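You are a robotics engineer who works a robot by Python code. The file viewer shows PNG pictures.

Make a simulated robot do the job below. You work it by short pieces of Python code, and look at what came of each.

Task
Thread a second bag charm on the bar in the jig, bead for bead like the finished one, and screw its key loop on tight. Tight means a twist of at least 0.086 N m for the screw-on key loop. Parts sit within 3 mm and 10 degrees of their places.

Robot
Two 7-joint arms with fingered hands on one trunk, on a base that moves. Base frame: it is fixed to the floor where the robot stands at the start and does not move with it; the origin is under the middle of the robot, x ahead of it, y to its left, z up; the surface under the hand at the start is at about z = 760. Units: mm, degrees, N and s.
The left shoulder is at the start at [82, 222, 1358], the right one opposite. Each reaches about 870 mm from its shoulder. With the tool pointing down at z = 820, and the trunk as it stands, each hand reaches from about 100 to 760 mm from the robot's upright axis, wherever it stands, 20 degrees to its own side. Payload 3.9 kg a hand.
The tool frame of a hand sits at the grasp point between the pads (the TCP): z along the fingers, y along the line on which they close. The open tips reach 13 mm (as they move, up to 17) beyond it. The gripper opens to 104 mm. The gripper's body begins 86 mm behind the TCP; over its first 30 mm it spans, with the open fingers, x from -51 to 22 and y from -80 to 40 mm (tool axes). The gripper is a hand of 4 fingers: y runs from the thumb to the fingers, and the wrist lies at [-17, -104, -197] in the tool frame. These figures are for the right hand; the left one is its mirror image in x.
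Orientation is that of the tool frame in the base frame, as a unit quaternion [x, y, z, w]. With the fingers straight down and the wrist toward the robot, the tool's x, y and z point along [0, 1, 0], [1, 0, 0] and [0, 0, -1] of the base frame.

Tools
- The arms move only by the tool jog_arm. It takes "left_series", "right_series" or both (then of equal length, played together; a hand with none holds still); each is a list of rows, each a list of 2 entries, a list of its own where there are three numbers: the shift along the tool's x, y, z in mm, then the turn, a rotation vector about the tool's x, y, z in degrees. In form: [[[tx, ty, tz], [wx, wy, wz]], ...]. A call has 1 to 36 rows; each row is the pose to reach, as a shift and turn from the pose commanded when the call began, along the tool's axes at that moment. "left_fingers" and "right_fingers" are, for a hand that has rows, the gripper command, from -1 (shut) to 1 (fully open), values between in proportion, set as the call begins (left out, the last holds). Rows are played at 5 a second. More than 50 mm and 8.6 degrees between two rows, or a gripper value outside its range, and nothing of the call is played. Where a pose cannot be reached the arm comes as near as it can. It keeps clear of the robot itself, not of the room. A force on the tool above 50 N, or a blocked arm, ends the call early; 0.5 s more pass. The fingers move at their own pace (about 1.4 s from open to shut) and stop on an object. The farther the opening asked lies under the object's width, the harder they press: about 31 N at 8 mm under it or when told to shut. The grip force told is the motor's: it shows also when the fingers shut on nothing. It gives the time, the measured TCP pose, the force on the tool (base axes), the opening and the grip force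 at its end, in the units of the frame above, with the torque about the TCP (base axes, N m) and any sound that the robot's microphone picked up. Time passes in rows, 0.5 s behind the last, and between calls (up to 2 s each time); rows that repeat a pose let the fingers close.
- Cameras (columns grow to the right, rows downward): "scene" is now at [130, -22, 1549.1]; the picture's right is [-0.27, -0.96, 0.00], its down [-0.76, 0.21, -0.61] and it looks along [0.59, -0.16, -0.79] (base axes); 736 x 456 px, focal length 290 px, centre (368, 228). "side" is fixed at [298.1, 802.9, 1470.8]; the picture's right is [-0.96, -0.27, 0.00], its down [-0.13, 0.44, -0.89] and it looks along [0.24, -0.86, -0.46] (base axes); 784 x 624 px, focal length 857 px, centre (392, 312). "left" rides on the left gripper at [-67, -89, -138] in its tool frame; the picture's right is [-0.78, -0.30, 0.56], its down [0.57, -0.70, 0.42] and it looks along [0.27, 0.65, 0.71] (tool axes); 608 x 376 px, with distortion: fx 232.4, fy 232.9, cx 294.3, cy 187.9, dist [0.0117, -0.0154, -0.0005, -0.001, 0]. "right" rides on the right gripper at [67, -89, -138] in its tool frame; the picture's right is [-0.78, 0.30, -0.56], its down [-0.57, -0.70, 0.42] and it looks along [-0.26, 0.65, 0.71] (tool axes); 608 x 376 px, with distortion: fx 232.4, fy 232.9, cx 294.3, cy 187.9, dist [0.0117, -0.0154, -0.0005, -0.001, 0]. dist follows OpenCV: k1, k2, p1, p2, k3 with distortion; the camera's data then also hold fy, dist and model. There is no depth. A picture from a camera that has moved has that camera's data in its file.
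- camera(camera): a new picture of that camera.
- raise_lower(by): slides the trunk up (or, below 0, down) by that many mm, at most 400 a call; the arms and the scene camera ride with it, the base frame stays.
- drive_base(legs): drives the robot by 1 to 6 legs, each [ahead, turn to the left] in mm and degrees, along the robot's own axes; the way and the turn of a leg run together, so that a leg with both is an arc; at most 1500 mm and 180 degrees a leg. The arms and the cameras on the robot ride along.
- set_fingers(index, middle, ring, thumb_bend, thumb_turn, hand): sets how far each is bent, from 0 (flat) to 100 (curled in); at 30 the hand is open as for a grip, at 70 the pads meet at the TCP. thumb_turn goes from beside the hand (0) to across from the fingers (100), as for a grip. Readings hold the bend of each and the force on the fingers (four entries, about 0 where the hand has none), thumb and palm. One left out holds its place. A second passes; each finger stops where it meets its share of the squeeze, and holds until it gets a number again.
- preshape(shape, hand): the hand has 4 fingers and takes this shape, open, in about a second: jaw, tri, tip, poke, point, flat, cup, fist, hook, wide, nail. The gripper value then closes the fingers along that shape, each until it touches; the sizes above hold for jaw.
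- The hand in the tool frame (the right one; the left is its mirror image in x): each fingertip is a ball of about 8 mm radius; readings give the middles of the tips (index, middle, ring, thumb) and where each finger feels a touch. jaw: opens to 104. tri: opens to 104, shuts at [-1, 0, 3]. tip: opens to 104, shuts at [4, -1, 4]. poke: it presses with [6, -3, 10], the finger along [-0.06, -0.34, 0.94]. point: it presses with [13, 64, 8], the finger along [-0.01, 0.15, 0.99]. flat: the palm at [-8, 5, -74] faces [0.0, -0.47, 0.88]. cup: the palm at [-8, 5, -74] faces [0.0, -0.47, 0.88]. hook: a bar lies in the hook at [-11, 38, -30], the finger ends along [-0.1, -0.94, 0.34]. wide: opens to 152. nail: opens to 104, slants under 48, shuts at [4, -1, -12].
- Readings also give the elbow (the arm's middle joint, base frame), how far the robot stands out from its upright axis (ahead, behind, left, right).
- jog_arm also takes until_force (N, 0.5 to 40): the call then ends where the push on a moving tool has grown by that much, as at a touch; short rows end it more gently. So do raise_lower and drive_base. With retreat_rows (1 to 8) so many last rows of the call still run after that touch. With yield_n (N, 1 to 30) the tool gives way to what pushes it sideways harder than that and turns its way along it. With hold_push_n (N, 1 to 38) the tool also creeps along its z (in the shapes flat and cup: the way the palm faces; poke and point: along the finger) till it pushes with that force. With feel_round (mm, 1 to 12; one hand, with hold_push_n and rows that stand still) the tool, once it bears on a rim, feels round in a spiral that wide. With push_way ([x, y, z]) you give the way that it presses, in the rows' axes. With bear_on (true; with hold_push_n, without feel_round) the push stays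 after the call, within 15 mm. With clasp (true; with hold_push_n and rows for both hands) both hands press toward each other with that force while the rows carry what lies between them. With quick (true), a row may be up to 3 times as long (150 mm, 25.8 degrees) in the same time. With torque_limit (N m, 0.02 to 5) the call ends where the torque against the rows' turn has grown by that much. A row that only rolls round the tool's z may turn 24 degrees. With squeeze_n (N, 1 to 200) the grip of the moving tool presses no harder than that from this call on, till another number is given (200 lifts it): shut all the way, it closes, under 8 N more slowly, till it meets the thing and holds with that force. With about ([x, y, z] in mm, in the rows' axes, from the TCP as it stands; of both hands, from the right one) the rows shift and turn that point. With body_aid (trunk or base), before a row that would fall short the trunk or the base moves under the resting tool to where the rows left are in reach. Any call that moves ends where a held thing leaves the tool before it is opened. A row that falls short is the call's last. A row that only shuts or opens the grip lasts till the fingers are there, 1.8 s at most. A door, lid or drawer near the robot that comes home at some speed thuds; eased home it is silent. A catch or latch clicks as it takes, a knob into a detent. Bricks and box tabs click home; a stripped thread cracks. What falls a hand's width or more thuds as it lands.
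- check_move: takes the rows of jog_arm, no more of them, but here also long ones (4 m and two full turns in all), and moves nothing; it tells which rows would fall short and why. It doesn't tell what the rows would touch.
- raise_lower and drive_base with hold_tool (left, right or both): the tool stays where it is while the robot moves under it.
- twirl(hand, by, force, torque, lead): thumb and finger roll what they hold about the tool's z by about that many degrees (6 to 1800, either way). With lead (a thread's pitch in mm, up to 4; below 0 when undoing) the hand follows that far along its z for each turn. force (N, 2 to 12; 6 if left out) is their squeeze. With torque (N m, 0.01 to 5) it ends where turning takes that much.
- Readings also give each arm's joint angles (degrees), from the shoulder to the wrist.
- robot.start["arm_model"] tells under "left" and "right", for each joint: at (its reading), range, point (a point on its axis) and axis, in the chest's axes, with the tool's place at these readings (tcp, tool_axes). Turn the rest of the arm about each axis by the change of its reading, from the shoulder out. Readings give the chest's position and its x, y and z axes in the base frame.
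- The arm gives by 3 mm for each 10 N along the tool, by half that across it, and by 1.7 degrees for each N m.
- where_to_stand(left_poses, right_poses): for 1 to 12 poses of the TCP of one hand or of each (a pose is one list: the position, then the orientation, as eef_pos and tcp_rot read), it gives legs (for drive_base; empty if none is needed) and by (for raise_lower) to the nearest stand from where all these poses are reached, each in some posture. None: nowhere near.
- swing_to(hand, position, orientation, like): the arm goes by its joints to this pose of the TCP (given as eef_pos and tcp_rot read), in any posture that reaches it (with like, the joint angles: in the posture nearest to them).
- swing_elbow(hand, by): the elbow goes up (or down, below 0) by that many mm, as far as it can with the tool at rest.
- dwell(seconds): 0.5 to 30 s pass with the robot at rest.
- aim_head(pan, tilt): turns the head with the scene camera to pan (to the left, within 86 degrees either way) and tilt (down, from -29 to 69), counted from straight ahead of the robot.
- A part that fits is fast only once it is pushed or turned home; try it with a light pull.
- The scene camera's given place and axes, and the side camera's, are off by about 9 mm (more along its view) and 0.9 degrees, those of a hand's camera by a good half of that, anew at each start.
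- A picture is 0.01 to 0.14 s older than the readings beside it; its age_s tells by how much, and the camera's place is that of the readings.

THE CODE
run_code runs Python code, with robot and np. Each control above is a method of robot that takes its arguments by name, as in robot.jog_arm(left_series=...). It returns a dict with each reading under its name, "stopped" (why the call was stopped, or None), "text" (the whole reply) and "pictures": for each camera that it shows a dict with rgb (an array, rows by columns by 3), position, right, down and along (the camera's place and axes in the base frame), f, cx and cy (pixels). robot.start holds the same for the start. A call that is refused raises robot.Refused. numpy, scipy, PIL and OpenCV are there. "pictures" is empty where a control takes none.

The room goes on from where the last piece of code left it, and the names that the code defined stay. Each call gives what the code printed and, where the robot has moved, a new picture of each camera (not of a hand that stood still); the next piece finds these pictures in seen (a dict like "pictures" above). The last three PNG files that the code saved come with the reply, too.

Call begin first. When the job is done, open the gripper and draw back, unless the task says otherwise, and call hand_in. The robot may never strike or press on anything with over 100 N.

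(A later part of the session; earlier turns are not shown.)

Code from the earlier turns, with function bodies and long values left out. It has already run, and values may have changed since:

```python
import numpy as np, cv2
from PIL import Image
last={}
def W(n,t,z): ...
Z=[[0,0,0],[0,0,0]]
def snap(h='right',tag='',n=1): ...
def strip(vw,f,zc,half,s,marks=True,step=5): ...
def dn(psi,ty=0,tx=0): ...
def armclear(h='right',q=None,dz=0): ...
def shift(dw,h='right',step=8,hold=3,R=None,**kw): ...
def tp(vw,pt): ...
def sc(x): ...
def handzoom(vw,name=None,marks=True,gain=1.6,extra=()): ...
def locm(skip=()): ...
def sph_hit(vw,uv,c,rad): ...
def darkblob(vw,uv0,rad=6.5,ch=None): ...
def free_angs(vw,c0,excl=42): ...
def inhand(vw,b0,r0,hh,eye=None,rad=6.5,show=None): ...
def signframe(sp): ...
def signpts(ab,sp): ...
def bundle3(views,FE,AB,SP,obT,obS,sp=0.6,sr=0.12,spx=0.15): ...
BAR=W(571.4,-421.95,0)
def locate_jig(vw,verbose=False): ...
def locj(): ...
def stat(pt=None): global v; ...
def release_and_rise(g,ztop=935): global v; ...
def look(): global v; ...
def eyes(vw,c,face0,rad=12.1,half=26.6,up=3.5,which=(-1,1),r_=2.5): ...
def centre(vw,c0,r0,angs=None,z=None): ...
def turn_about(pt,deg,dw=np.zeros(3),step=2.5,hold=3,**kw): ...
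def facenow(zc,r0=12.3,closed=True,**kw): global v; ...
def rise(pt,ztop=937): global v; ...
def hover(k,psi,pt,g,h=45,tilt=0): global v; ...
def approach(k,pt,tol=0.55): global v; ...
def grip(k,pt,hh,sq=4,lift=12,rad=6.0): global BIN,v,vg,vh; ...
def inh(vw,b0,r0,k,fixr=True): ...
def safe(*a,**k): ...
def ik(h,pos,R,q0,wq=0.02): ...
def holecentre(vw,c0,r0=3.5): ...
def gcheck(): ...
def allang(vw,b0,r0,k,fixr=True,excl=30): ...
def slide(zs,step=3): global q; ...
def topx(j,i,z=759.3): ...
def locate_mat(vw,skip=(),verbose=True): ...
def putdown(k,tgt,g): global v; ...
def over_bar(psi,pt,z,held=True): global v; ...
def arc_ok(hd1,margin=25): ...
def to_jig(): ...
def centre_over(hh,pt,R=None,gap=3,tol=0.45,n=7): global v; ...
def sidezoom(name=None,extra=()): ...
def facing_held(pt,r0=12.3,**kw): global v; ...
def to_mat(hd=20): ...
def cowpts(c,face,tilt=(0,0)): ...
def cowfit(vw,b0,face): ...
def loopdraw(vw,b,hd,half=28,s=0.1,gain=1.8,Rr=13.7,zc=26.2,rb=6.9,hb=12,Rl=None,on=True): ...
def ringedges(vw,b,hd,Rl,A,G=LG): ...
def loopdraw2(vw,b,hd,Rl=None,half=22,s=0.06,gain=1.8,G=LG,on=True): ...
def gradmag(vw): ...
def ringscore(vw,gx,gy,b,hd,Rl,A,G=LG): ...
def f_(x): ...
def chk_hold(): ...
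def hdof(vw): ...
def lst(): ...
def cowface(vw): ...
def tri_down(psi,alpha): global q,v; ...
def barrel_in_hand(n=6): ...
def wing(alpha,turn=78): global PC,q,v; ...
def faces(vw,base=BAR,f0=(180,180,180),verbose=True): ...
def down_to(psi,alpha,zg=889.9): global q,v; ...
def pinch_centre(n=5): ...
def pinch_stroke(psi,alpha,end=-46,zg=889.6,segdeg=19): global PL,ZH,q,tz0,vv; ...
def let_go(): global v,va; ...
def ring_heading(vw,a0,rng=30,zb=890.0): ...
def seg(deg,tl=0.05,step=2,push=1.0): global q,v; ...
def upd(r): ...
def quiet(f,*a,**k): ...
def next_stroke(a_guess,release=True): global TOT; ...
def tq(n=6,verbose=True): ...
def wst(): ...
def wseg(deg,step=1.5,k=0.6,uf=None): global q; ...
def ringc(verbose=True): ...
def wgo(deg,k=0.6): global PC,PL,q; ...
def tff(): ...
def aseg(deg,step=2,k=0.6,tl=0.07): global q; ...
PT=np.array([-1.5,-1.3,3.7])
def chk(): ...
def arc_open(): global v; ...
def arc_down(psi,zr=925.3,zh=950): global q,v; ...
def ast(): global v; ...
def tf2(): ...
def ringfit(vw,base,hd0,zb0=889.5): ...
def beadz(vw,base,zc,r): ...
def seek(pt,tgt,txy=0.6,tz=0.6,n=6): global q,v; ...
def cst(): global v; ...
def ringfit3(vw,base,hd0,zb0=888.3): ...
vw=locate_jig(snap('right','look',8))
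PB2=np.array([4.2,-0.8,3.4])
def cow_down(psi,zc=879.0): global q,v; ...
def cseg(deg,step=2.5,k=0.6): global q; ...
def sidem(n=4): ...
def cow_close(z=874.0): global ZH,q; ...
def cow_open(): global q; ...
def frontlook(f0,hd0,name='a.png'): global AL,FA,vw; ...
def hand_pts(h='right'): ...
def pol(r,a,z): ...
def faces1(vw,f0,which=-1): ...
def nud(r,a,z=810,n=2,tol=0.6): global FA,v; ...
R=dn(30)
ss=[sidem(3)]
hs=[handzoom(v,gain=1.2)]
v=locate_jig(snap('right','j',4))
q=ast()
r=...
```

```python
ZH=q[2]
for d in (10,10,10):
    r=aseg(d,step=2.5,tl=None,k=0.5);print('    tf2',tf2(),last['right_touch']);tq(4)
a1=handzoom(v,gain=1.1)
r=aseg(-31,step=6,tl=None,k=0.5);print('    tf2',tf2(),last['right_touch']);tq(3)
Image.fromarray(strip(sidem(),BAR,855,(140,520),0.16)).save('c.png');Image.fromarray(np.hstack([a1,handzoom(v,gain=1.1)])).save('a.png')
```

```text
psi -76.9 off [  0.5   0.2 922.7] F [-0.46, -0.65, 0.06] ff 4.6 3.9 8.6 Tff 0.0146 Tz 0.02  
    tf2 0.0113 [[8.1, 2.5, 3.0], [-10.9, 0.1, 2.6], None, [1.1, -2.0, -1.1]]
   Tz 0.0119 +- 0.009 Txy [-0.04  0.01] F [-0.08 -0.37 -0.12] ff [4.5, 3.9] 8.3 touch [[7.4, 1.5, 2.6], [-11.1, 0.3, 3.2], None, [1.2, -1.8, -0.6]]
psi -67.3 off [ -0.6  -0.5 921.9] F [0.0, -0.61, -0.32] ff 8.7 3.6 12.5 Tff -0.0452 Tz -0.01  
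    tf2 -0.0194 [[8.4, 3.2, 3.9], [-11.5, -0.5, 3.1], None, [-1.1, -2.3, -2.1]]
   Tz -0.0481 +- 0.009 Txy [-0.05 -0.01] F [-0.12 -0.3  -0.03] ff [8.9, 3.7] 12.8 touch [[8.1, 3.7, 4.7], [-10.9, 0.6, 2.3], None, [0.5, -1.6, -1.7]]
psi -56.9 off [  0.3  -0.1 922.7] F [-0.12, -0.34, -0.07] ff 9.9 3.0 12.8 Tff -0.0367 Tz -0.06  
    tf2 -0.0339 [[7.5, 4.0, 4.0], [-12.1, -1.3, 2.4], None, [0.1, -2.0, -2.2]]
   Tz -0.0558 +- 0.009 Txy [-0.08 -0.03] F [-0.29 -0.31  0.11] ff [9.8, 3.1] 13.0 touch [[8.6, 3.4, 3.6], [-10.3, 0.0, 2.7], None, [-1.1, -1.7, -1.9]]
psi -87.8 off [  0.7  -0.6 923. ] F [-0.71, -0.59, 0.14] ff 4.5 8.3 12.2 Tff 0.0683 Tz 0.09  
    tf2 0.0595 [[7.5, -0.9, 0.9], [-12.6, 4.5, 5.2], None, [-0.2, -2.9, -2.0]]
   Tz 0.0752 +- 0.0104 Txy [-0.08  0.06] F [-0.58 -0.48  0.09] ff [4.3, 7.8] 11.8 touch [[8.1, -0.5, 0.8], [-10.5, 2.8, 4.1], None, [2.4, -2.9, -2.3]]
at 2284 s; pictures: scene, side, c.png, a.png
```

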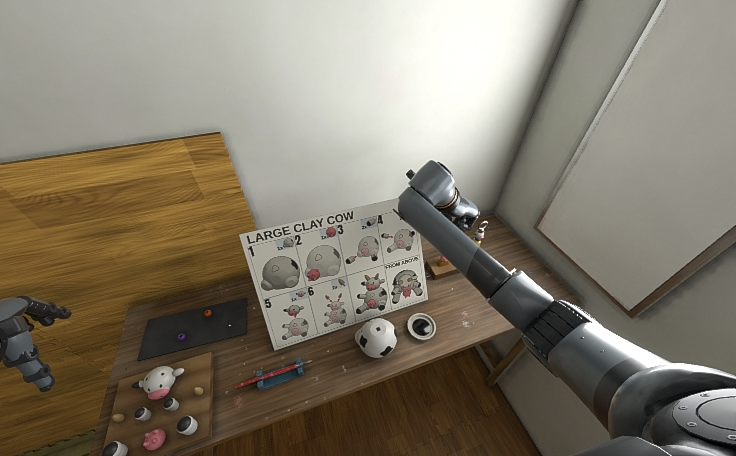

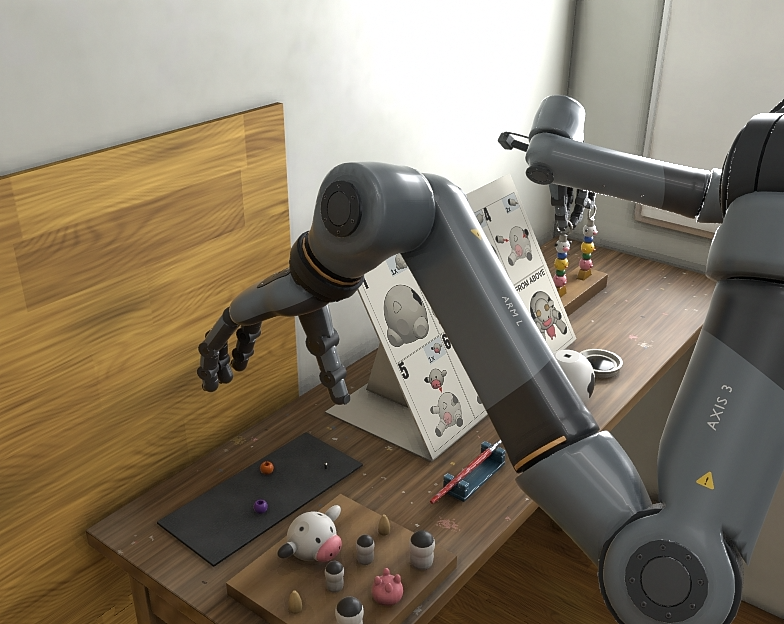

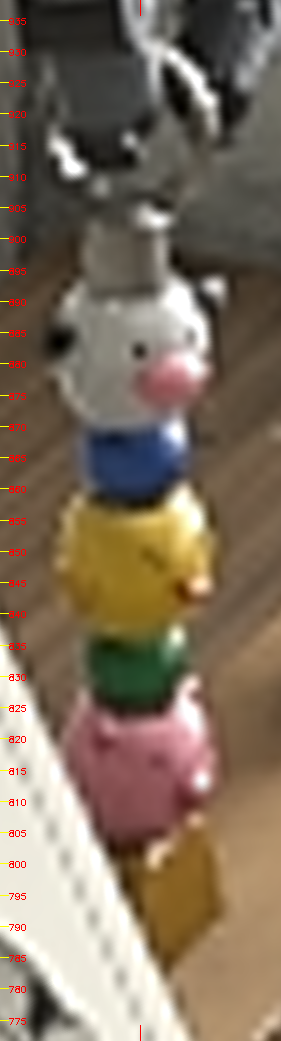

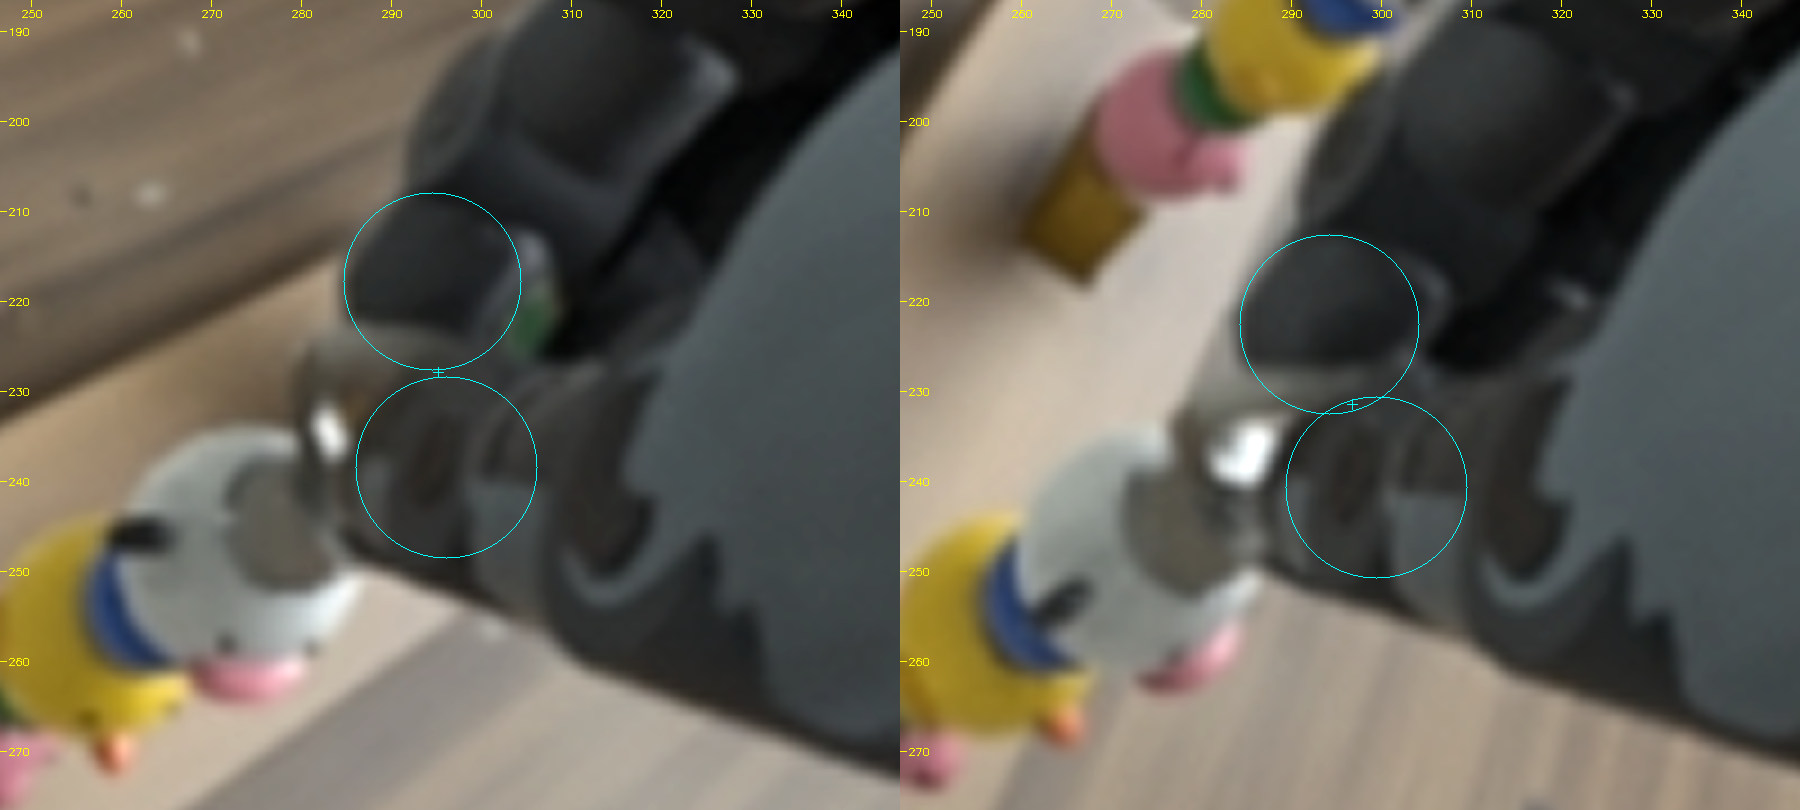

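```python
r=aseg(8,step=3,tl=None,k=0.4)
arc_open();rise(PT,957)
R=dn(-30);safe(BAR+[0,0,965]-R.apply(PT),R,step=8,astep=5,margin=8)
frontlook((165,155,147),12);print(faces1(vw,(165,155,147),1))
```

```text
psi -79.8 off [ -0.2   0.9 923. ] F [0.1, -0.51, 0.11] ff 4.7 6.8 11.1 Tff 0.0631 Tz 0.07  
open [[7.7, 18.1, 4.6], [-10.7, 18.3, 3.7], [0.4, -19.8, 3.2]] [0.0, 0.0, 0.0, 0.0, 0.0, 0.1]
risen [ -0.97  -0.43 956.21]
!! goto right err [1.21 0.77 2.9 ] 0.25 None
!! goto right err [ 1.73  0.08 -3.9 ] 0.17 None
pig az 176 side off 0.63 [(163.4, 4.1), (162.4, 4.2)]
chick az 176 side off 1.21 [(156.1, 3.3), (152.9, 3.6)]
cow az 176 side off 0.84 [(150.9, 3.2), (149.3, 3.0)]
faces [162.9 154.5 150.1] ring [ -2.02 886.61   3.93] [(0.62, 813.39), (0.97, 845.15), (0.89, 878.83)] elbow [-159.9, -415.1, 1076.6]
[162.9 152.9 149.4]
at 2296 s; pictures: scene, right, side, a.png
```

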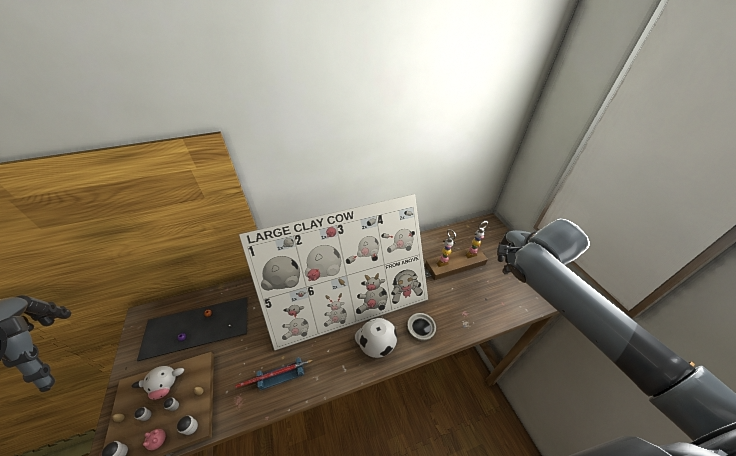

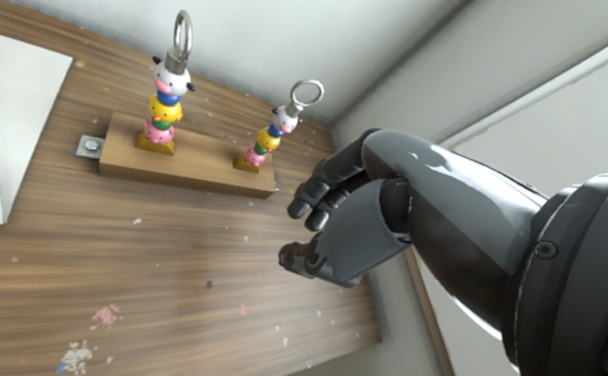

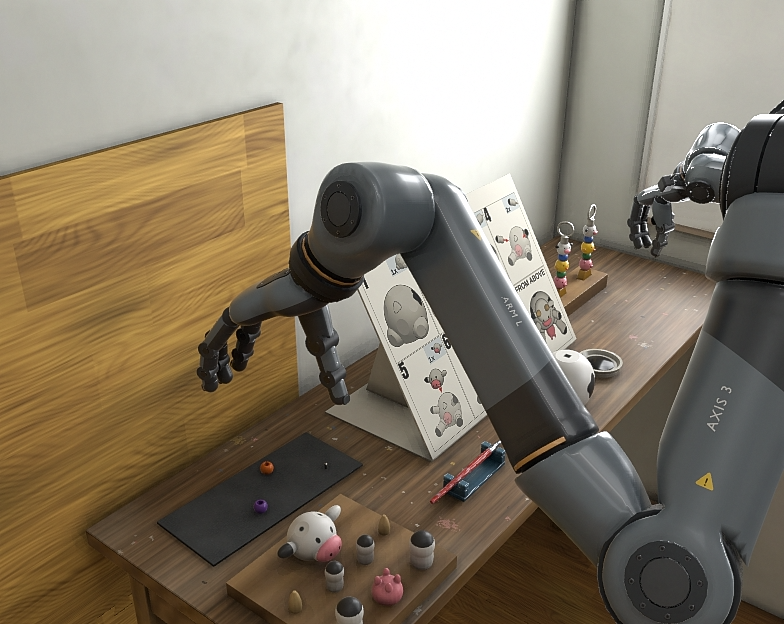

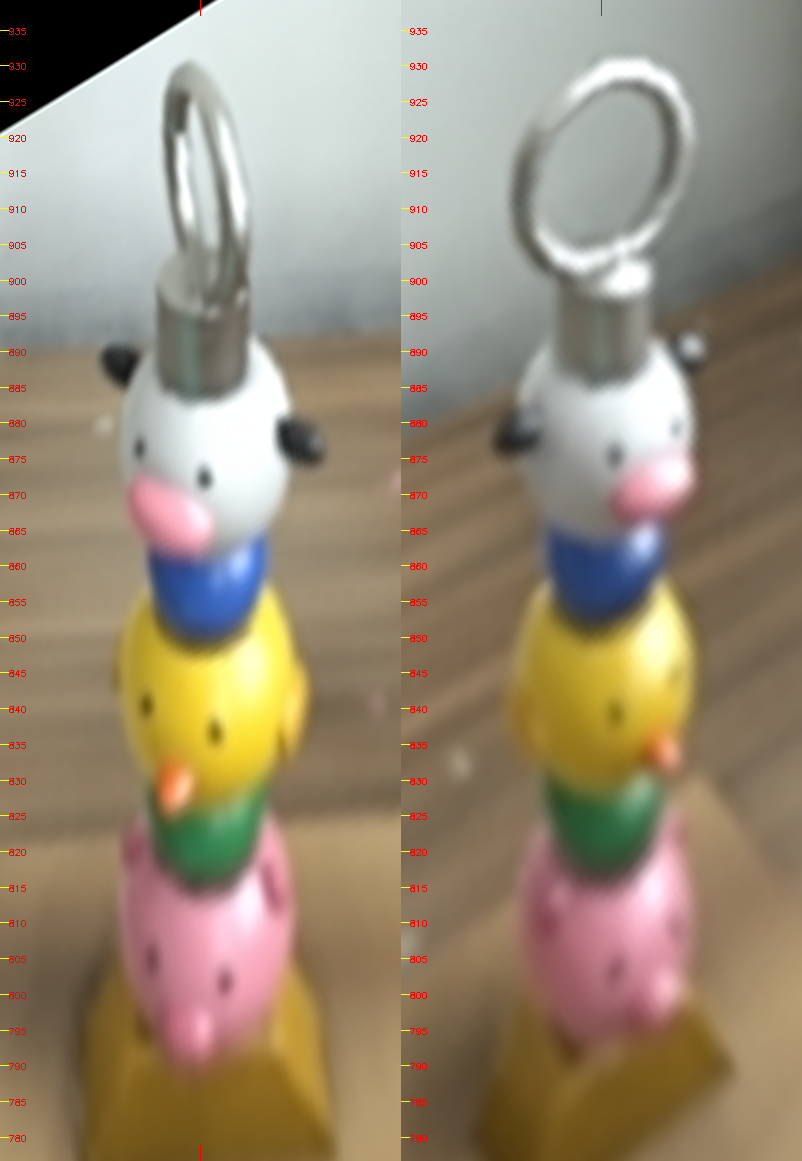

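```python
safe(W(470,-470,985),dn(-10));R=dn(30);safe(BAR+[0,0,975]-R.apply(PB2),R,step=15,astep=5,margin=8,hold=2)
upd(robot.set_fingers(hand='right',index=55,middle=54,thumb_bend=54));upd(robot.dwell(seconds=1));print(last['right_fingertips'],last['right_bend'])
cow_down(35,874.0);PL=PB2.copy()
cow_close(873.5);upd(robot.dwell(seconds=2));q=cst();ss=[sidem(3)]
for d in (14,14,14,10):
    r=cseg(d);ss.append(sidem(3))
    if r['stopped'] or np.linalg.norm(last['right_force'])>2.5: break
cow_open();ss.append(sidem(3))
Image.fromarray(np.hstack([strip(x,BAR,855,(140,520),0.16) for x in ss])).save('c.png');a1=handzoom(v,gain=1.0)
ZH=874.5
for d in (-25,-25):
    r=cseg(d,step=4,k=0.8)
    assert not r['stopped'] and np.linalg.norm(last['right_force'])<2
v=locate_jig(snap('right','j',6));print(faces(v,BAR,(182,195,193)))
Image.fromarray(np.hstack([a1,handzoom(v,gain=1.2)])).save('a.png')
```

```text
[[8.7, 26.9, 3.9], [-11.0, 29.5, 3.4], [-29.7, -6.7, -54.2], [-2.0, -29.1, 2.9]] [55.0, 54.0, 95.0, 55.0, 100.0]
  servo err [-0.51 -0.86  0.72]
[  1.18   0.62 914.84] [0.1, 0.1, 0.0, 0.0, 0.0, 0.0]
[ -2.     1.65 892.67] [0.0, 0.0, 0.0, 0.1, 0.0, 0.1]
  err [ 0.43 -1.79  2.54] [0.0, 0.1, 0.0, 0.1, 0.0, 0.0]
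  err [ 0.06 -0.45  1.42] [0.1, 0.0, 0.0, 0.0, 0.0, 0.0]
  err [-0.8  -0.13  0.25] [0.0, 0.0, 0.0, 0.0, 0.1, 0.0]
  err [0.57 0.55 0.05] [0.0, 0.0, 0.0, 0.0, 0.1, 0.1]
  err [-0.51 -0.05 -0.09] [0.0, 0.0, 0.1, 0.1, 0.0, 0.0]
{'fin': 100, 'rwall': 122, 'sign': 159, 'bar': 165}
psi 35.1 off [ -0.6  -0.1 873.8] F [-0.15, 0.14, 0.06] ff 0.0 0.1 Tz -0.01 touch None tips [9.3, 19.4, 5.8] [-0.7, -15.5, 3.1]  
psi 35.1 off [ -0.7  -0.  873.8] F [-0.32, 0.35, -0.37] ff 0.0 0.1 Tz 0.0 touch None tips [8.2, 14.6, 4.6] [-0.1, -16.3, 3.4]  
psi 49.1 off [  0.3   0.3 874. ] F [-0.81, 0.38, -0.27] ff 0.0 0.1 Tz 0.0 touch None tips [8.2, 14.6, 4.6] [0.0, -18.5, 2.8]  
psi 63.0 off [ -0.   -0.  873.7] F [-1.04, 0.18, -0.42] ff 0.1 0.0 Tz -0.04 touch None tips [8.2, 14.6, 4.6] [0.0, -18.5, 2.8]  
psi 77.0 off [ -0.    0.3 873.6] F [-0.85, 0.09, -0.64] ff 0.0 0.1 Tz -0.02 touch None tips [8.2, 14.6, 4.6] [-0.3, -17.3, 3.3]  
psi 87.0 off [ -0.9   0.9 873.2] F [-0.23, 0.34, -0.32] ff 0.1 0.1 Tz 0.01 touch None tips [8.2, 14.6, 4.6] [-0.3, -17.3, 3.3]  
psi 87.0 off [ -0.8   0.9 873.4] F [-0.01, 0.29, -0.17] ff 0.0 0.0 Tz -0.01 touch None tips [9.3, 27.1, 3.9] [-0.5, -28.5, 2.8]  
psi 62.2 off [  1.1  -0.2 874.6] F [0.16, 0.08, -0.19] ff 0.0 0.0 Tz -0.01 touch None tips [9.3, 27.1, 3.9] [-0.5, -28.5, 2.8]  
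psi 36.9 off [  0.2  -1.3 874.1] F [0.1, -0.05, -0.03] ff 0.0 0.0 Tz -0.02 touch None tips [9.3, 27.1, 3.9] [-0.5, -28.5, 2.8]  
pig az 182 side off 0.21 [(167.6, -4.6), (192.1, 3.5)]
chick az 182 side off 0.77 [(192.5, 3.2), (188.5, 3.6)]
cow az 182 side off -0.2 [(188.0, 3.2), (187.6, 2.8)]
[179.85, 190.5, 187.8]
at 2342 s; pictures: scene, right, side, c.png, a.png
```

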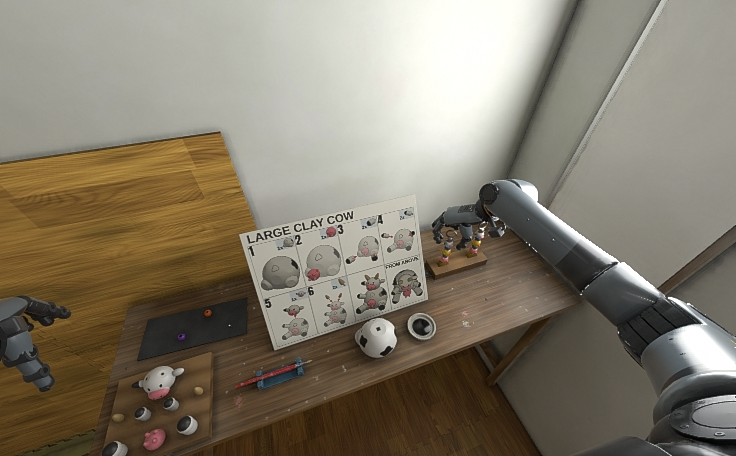

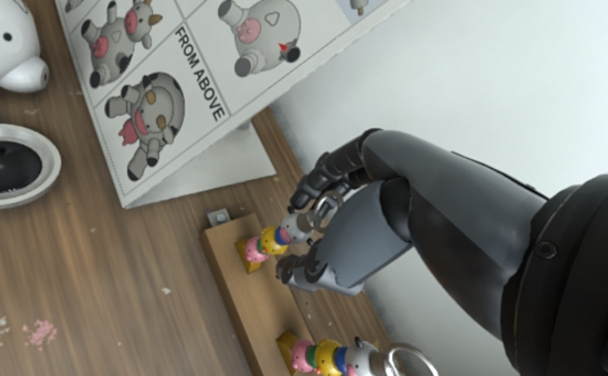

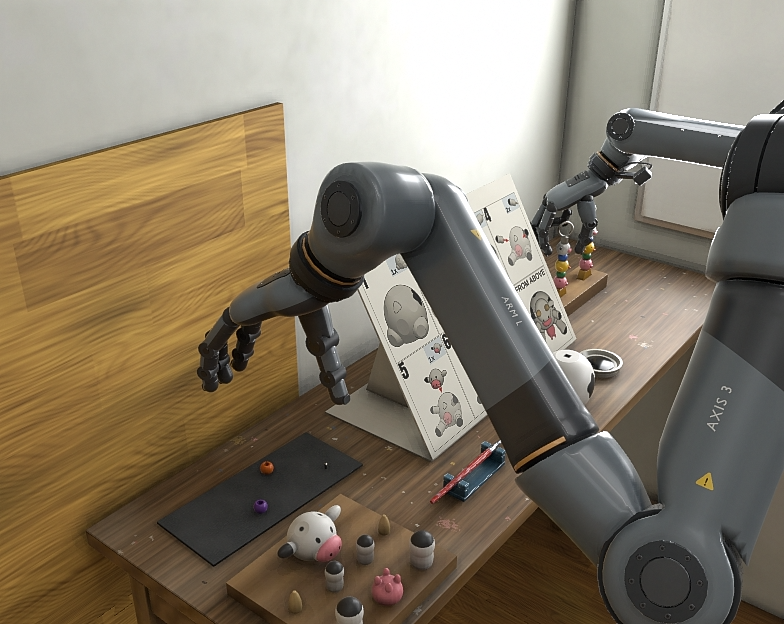

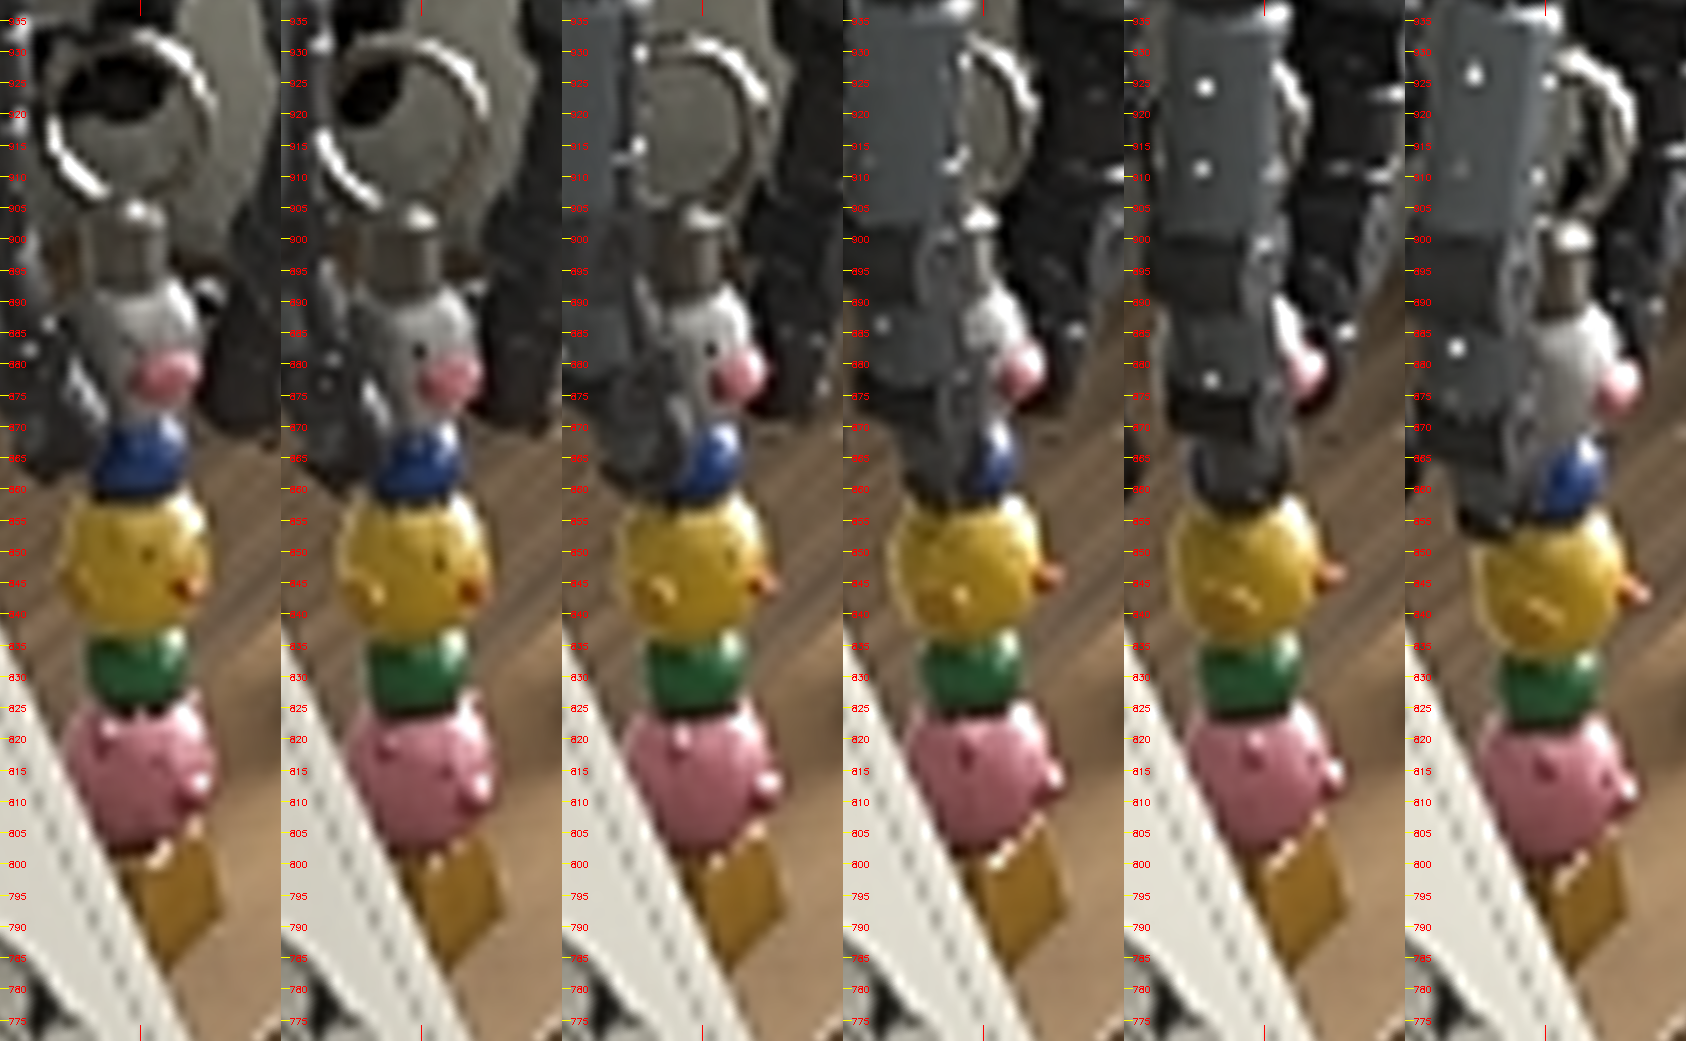

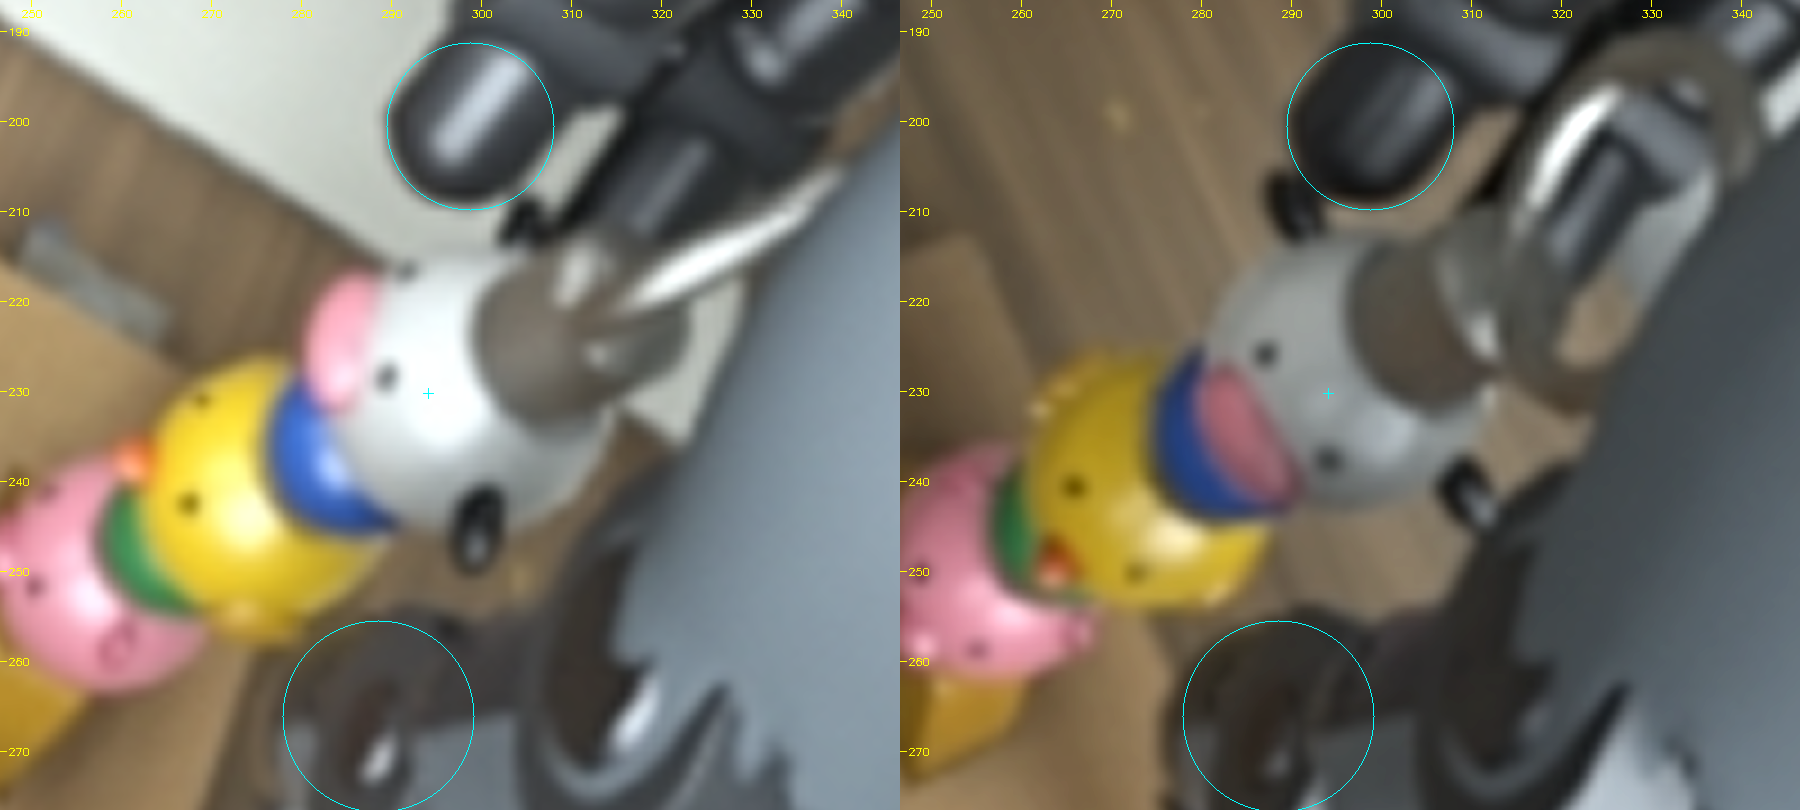

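```python
r=shift(BAR+[0,0,905]-tp(v,PB2),step=4,until_force=2);v=locj();assert not r['stopped']
rise(PB2,968)
upd(robot.preshape(shape='tri',hand='right'));upd(robot.jog_arm(right_series=[Z]*8,right_fingers=-0.6,squeeze_n=15));print(last['right_fingertips'])
PL=PT.copy()
R=dn(0);safe(BAR+[0,0,972]-R.apply(PT),R,step=8,astep=5,margin=8)
frontlook((192,190,188),50,'b.png')
safe(W(470,-470,975),dn(-35));R=dn(AL-90);safe(BAR+[0,0,965]-R.apply(PT),R,step=15,astep=5,margin=8)
assert 38<AL<62
arc_down(AL-90,zr=923.2)
r=upd(robot.jog_arm(right_series=[Z]*7,right_fingers=-1,squeeze_n=14));q=ast();print(last['right_touch'])
assert last['right_finger forces'][4]>11 and abs(q[2]-923.2)<1.5
ZH=q[2]-0.3
r=aseg(-89-hdof(v),step=7,tl=None);print('    tf2',tf2(),last['right_touch'])
arc_open();rise(PT,957)
R=dn(-30);safe(BAR+[0,0,965]-R.apply(PT),R,step=8,astep=5,margin=8)
frontlook((190,185,183),12)
```

```text
risen [ -1.09  -0.19 968.43]
[[8.2, 18.8, 4.0], [-11.2, 17.9, 4.2], [-29.7, -6.7, -54.2], [0.0, -19.4, 3.3]]
!! goto right err [-1.09 -2.43 -1.1 ] 0.29 None
!! goto right err [-0.77  2.88 -0.8 ] 0.14 None
pig az 175 side off 0.13 [(195.3, 4.1), (195.1, 3.9)]
chick az 175 side off 1.03 [(191.6, 3.4), (188.4, 4.1)]
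cow az 175 side off 0.02 [(186.7, 3.3), (186.0, 3.4)]
faces [195.2 190.  186.4] ring [  0.16 888.21  51.23] [(0.08, 812.82), (0.58, 845.35), (0.03, 878.74)] elbow [-166.6, -423.7, 1095.0]
!! goto right err [ 3.29 -0.76  2.  ] 0.11 None
!! goto right err [-2.27 -0.52  1.4 ] 0.46 None
  servo err [-0.11  0.02  0.12]
  err [-0.3   0.69  0.08] [0.0, 0.0, 0.1, 0.0, 0.0, 0.0]
  err [-0.24  0.56 -0.02] [0.0, 0.0, 0.1, 0.1, 0.1, 0.0]
psi -38.5 off [  0.3   0.3 922.7] F [0.29, -0.18, -0.02] ff 6.8 5.4 12.0 Tff 0.025 Tz 0.01  
[[5.6, -1.2, 4.1], [-11.9, -0.5, 1.3], None, [-0.1, -4.4, 1.0]]
psi -89.3 off [  0.3   0.9 922.3] F [-0.23, -0.72, 0.09] ff 6.5 7.5 13.4 Tff 0.063 Tz 0.07  
    tf2 0.0374 [[6.1, -1.0, 4.0], [-12.0, 0.6, 3.1], None, [0.9, -3.4, 1.2]]
open [[8.2, 18.1, 3.7], [-11.2, 18.1, 3.9], [0.3, -18.7, 2.6]] [0.1, 0.0, 0.0, 0.0, 0.0, 0.0]
risen [  0.16  -1.34 957.08]
!! goto right err [-0.79 -0.13 -4.4 ] 0.37 None
pig az 175 side off 0.42 [(194.0, 4.2), (192.9, 3.9)]
chick az 175 side off 0.8 [(189.1, 3.6), (186.7, 3.8)]
cow az 175 side off 0.3 [(181.1, 3.4), (180.4, 3.3)]
faces [193.4 187.9 180.8] ring [  0.65 885.58   5.4 ] [(0.44, 812.8), (0.83, 845.58), (0.31, 879.04)] elbow [-159.3, -420.8, 1087.3]
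at 2383 s; pictures: scene, right, side, b.png, a.png
```

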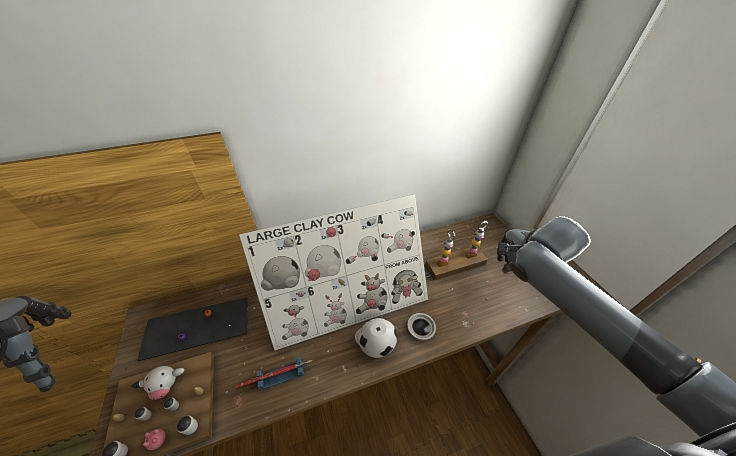

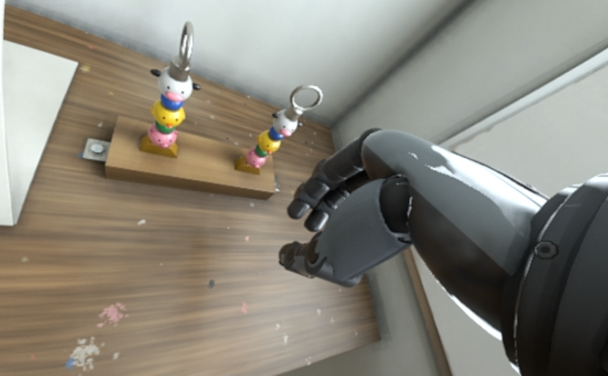

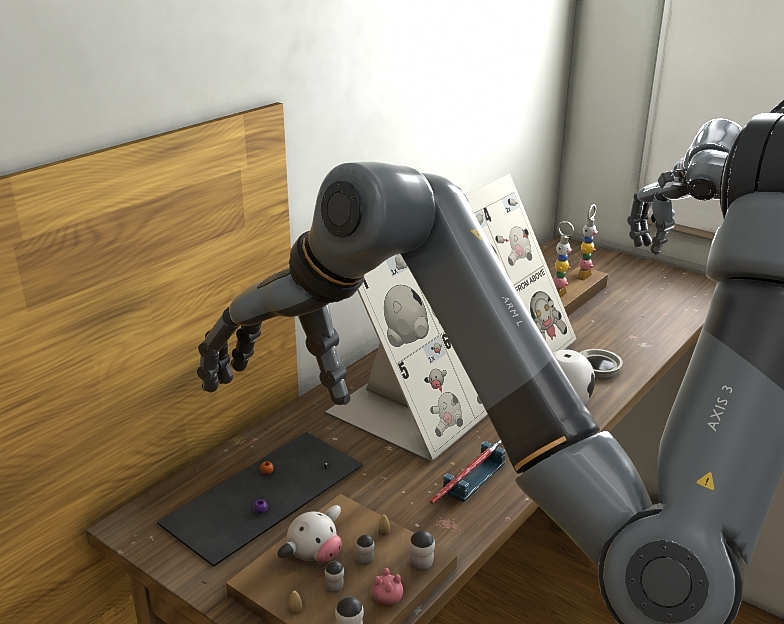

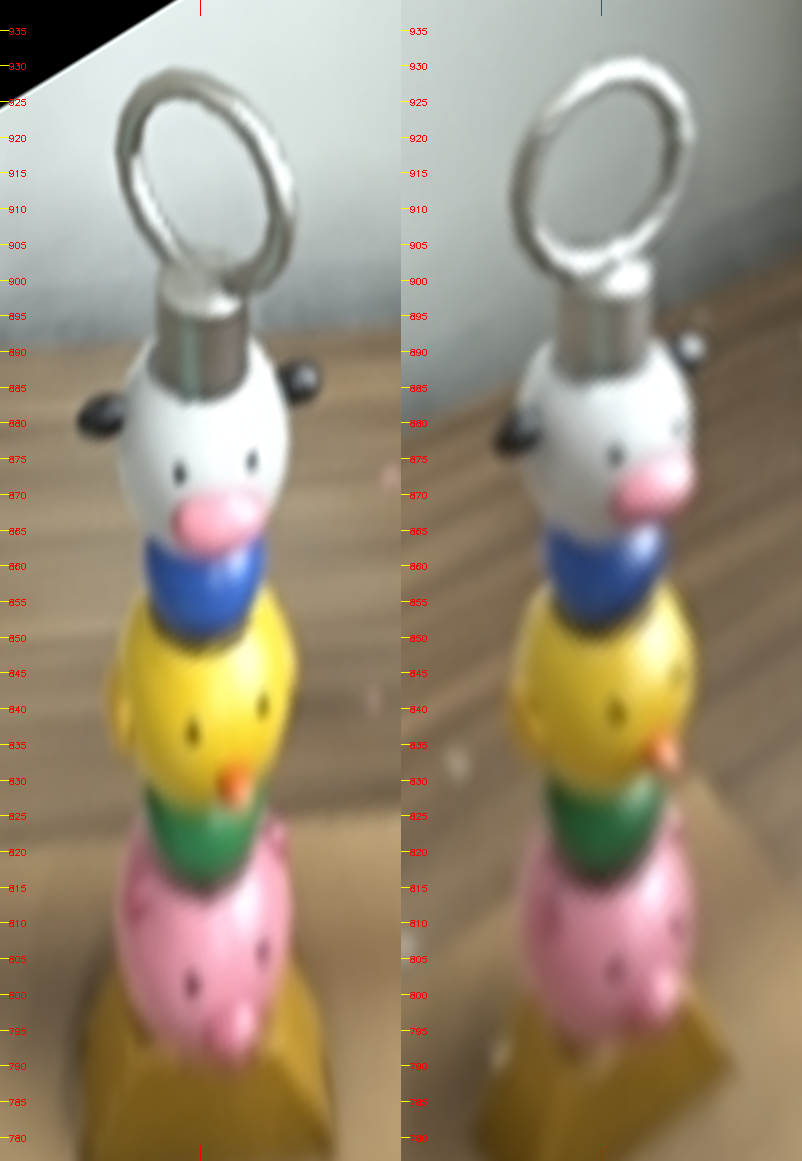

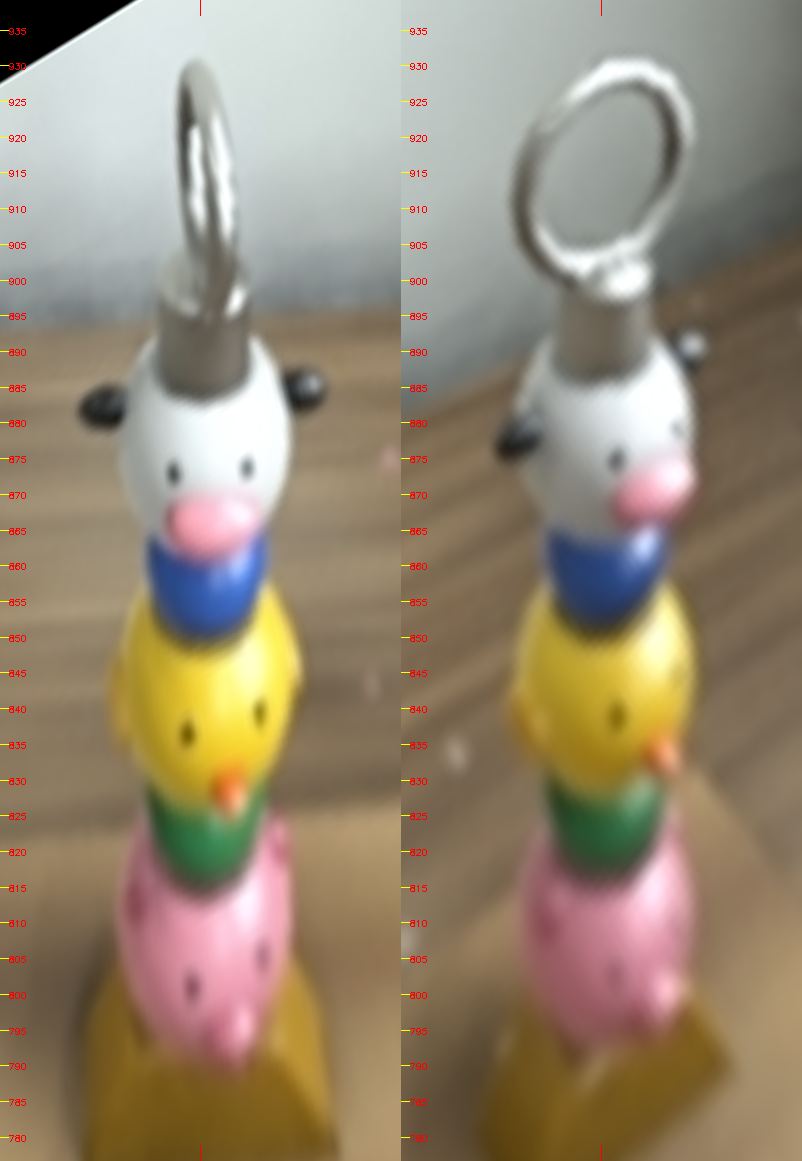

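```python
safe(W(470,-470,985),dn(-10));R=dn(30);safe(BAR+[0,0,975]-R.apply(PB2),R,step=15,astep=5,margin=8,hold=2)
upd(robot.set_fingers(hand='right',index=55,middle=54,thumb_bend=54));upd(robot.dwell(seconds=1));print(last['right_fingertips'],last['right_bend'])
cow_down(44,874.0);PL=PB2.copy()
v=locate_jig(snap('right','j',6));print(faces(v,BAR,(193,188,181)));hs=[handzoom(v,gain=1.2)]
cow_close(873.5);upd(robot.dwell(seconds=2));q=cst();ss=[sidem(3)]
v=locate_jig(snap('right','j',6));print(faces(v,BAR,(185,180,173)));hs.append(handzoom(v,gain=1.2))
Image.fromarray(np.hstack([strip(x,BAR,855,(140,520),0.16) for x in ss])).save('c.png');Image.fromarray(np.hstack(hs)).save('a.png')
```

```text
!! goto right err [1.39 1.34 1.9 ] 0.48 None
[[8.7, 27.3, 4.2], [-11.3, 28.8, 4.5], [-30.0, -7.2, -54.1], [-2.6, -28.7, 2.6]] [55.0, 54.0, 95.0, 55.0, 100.0]
  servo err [-0.71 -0.23 -1.17]
[  1.63   1.15 914.93] [0.0, 0.1, 0.0, 0.1, 0.0, 0.1]
[ -1.53   0.48 892.62] [0.1, 0.0, 0.0, 0.0, 0.0, 0.0]
  err [ 0.27 -0.56  1.68] [0.0, 0.0, 0.0, 0.1, 0.0, 0.1]
  err [-0.54 -0.22  0.59] [0.0, 0.0, 0.0, 0.1, 0.0, 0.1]
{'fin': 92, 'rwall': 116, 'sign': 155, 'bar': 162}
pig az 188 side off 0.18 [(181.8, -3.0), (191.8, 3.7)]
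chick az 188 side off 0.27 [(191.2, 3.1), (187.6, 3.3)]
cow az 188 side off 0.05 [(183.1, 3.2), (182.4, 3.0)]
[186.8, 189.39999999999998, 182.75]
  err [ 0.8   0.39 -0.05] [0.0, 0.0, 0.0, 0.1, 0.0, 0.0]
  err [-0.27 -0.26 -0.25] [0.0, 0.0, 0.0, 0.0, 0.0, 0.0]
psi 43.8 off [ -0.4  -0.3 873.4] F [-0.24, -0.12, 0.05] ff 0.1 0.1 Tz 0.02 touch None tips [8.0, 16.8, 4.8] [0.1, -17.1, 2.3]  
psi 43.8 off [ -0.3  -0.1 873.6] F [0.23, 0.35, 0.79] ff 0.0 0.0 Tz 0.01 touch None tips [7.8, 15.0, 4.8] [0.0, -17.8, 2.6]  
pig az 188 side off 0.81 [(169.0, -4.1), (184.4, 3.9)]
chick az 188 side off 0.02 [(188.7, 3.7), (185.2, 2.8)]
cow az 188 side off 0.9 [(173.1, 3.2), (174.1, 2.7)]
[176.7, 186.95, 173.6]
at 2410 s; pictures: scene, right, side, c.png, a.png
```

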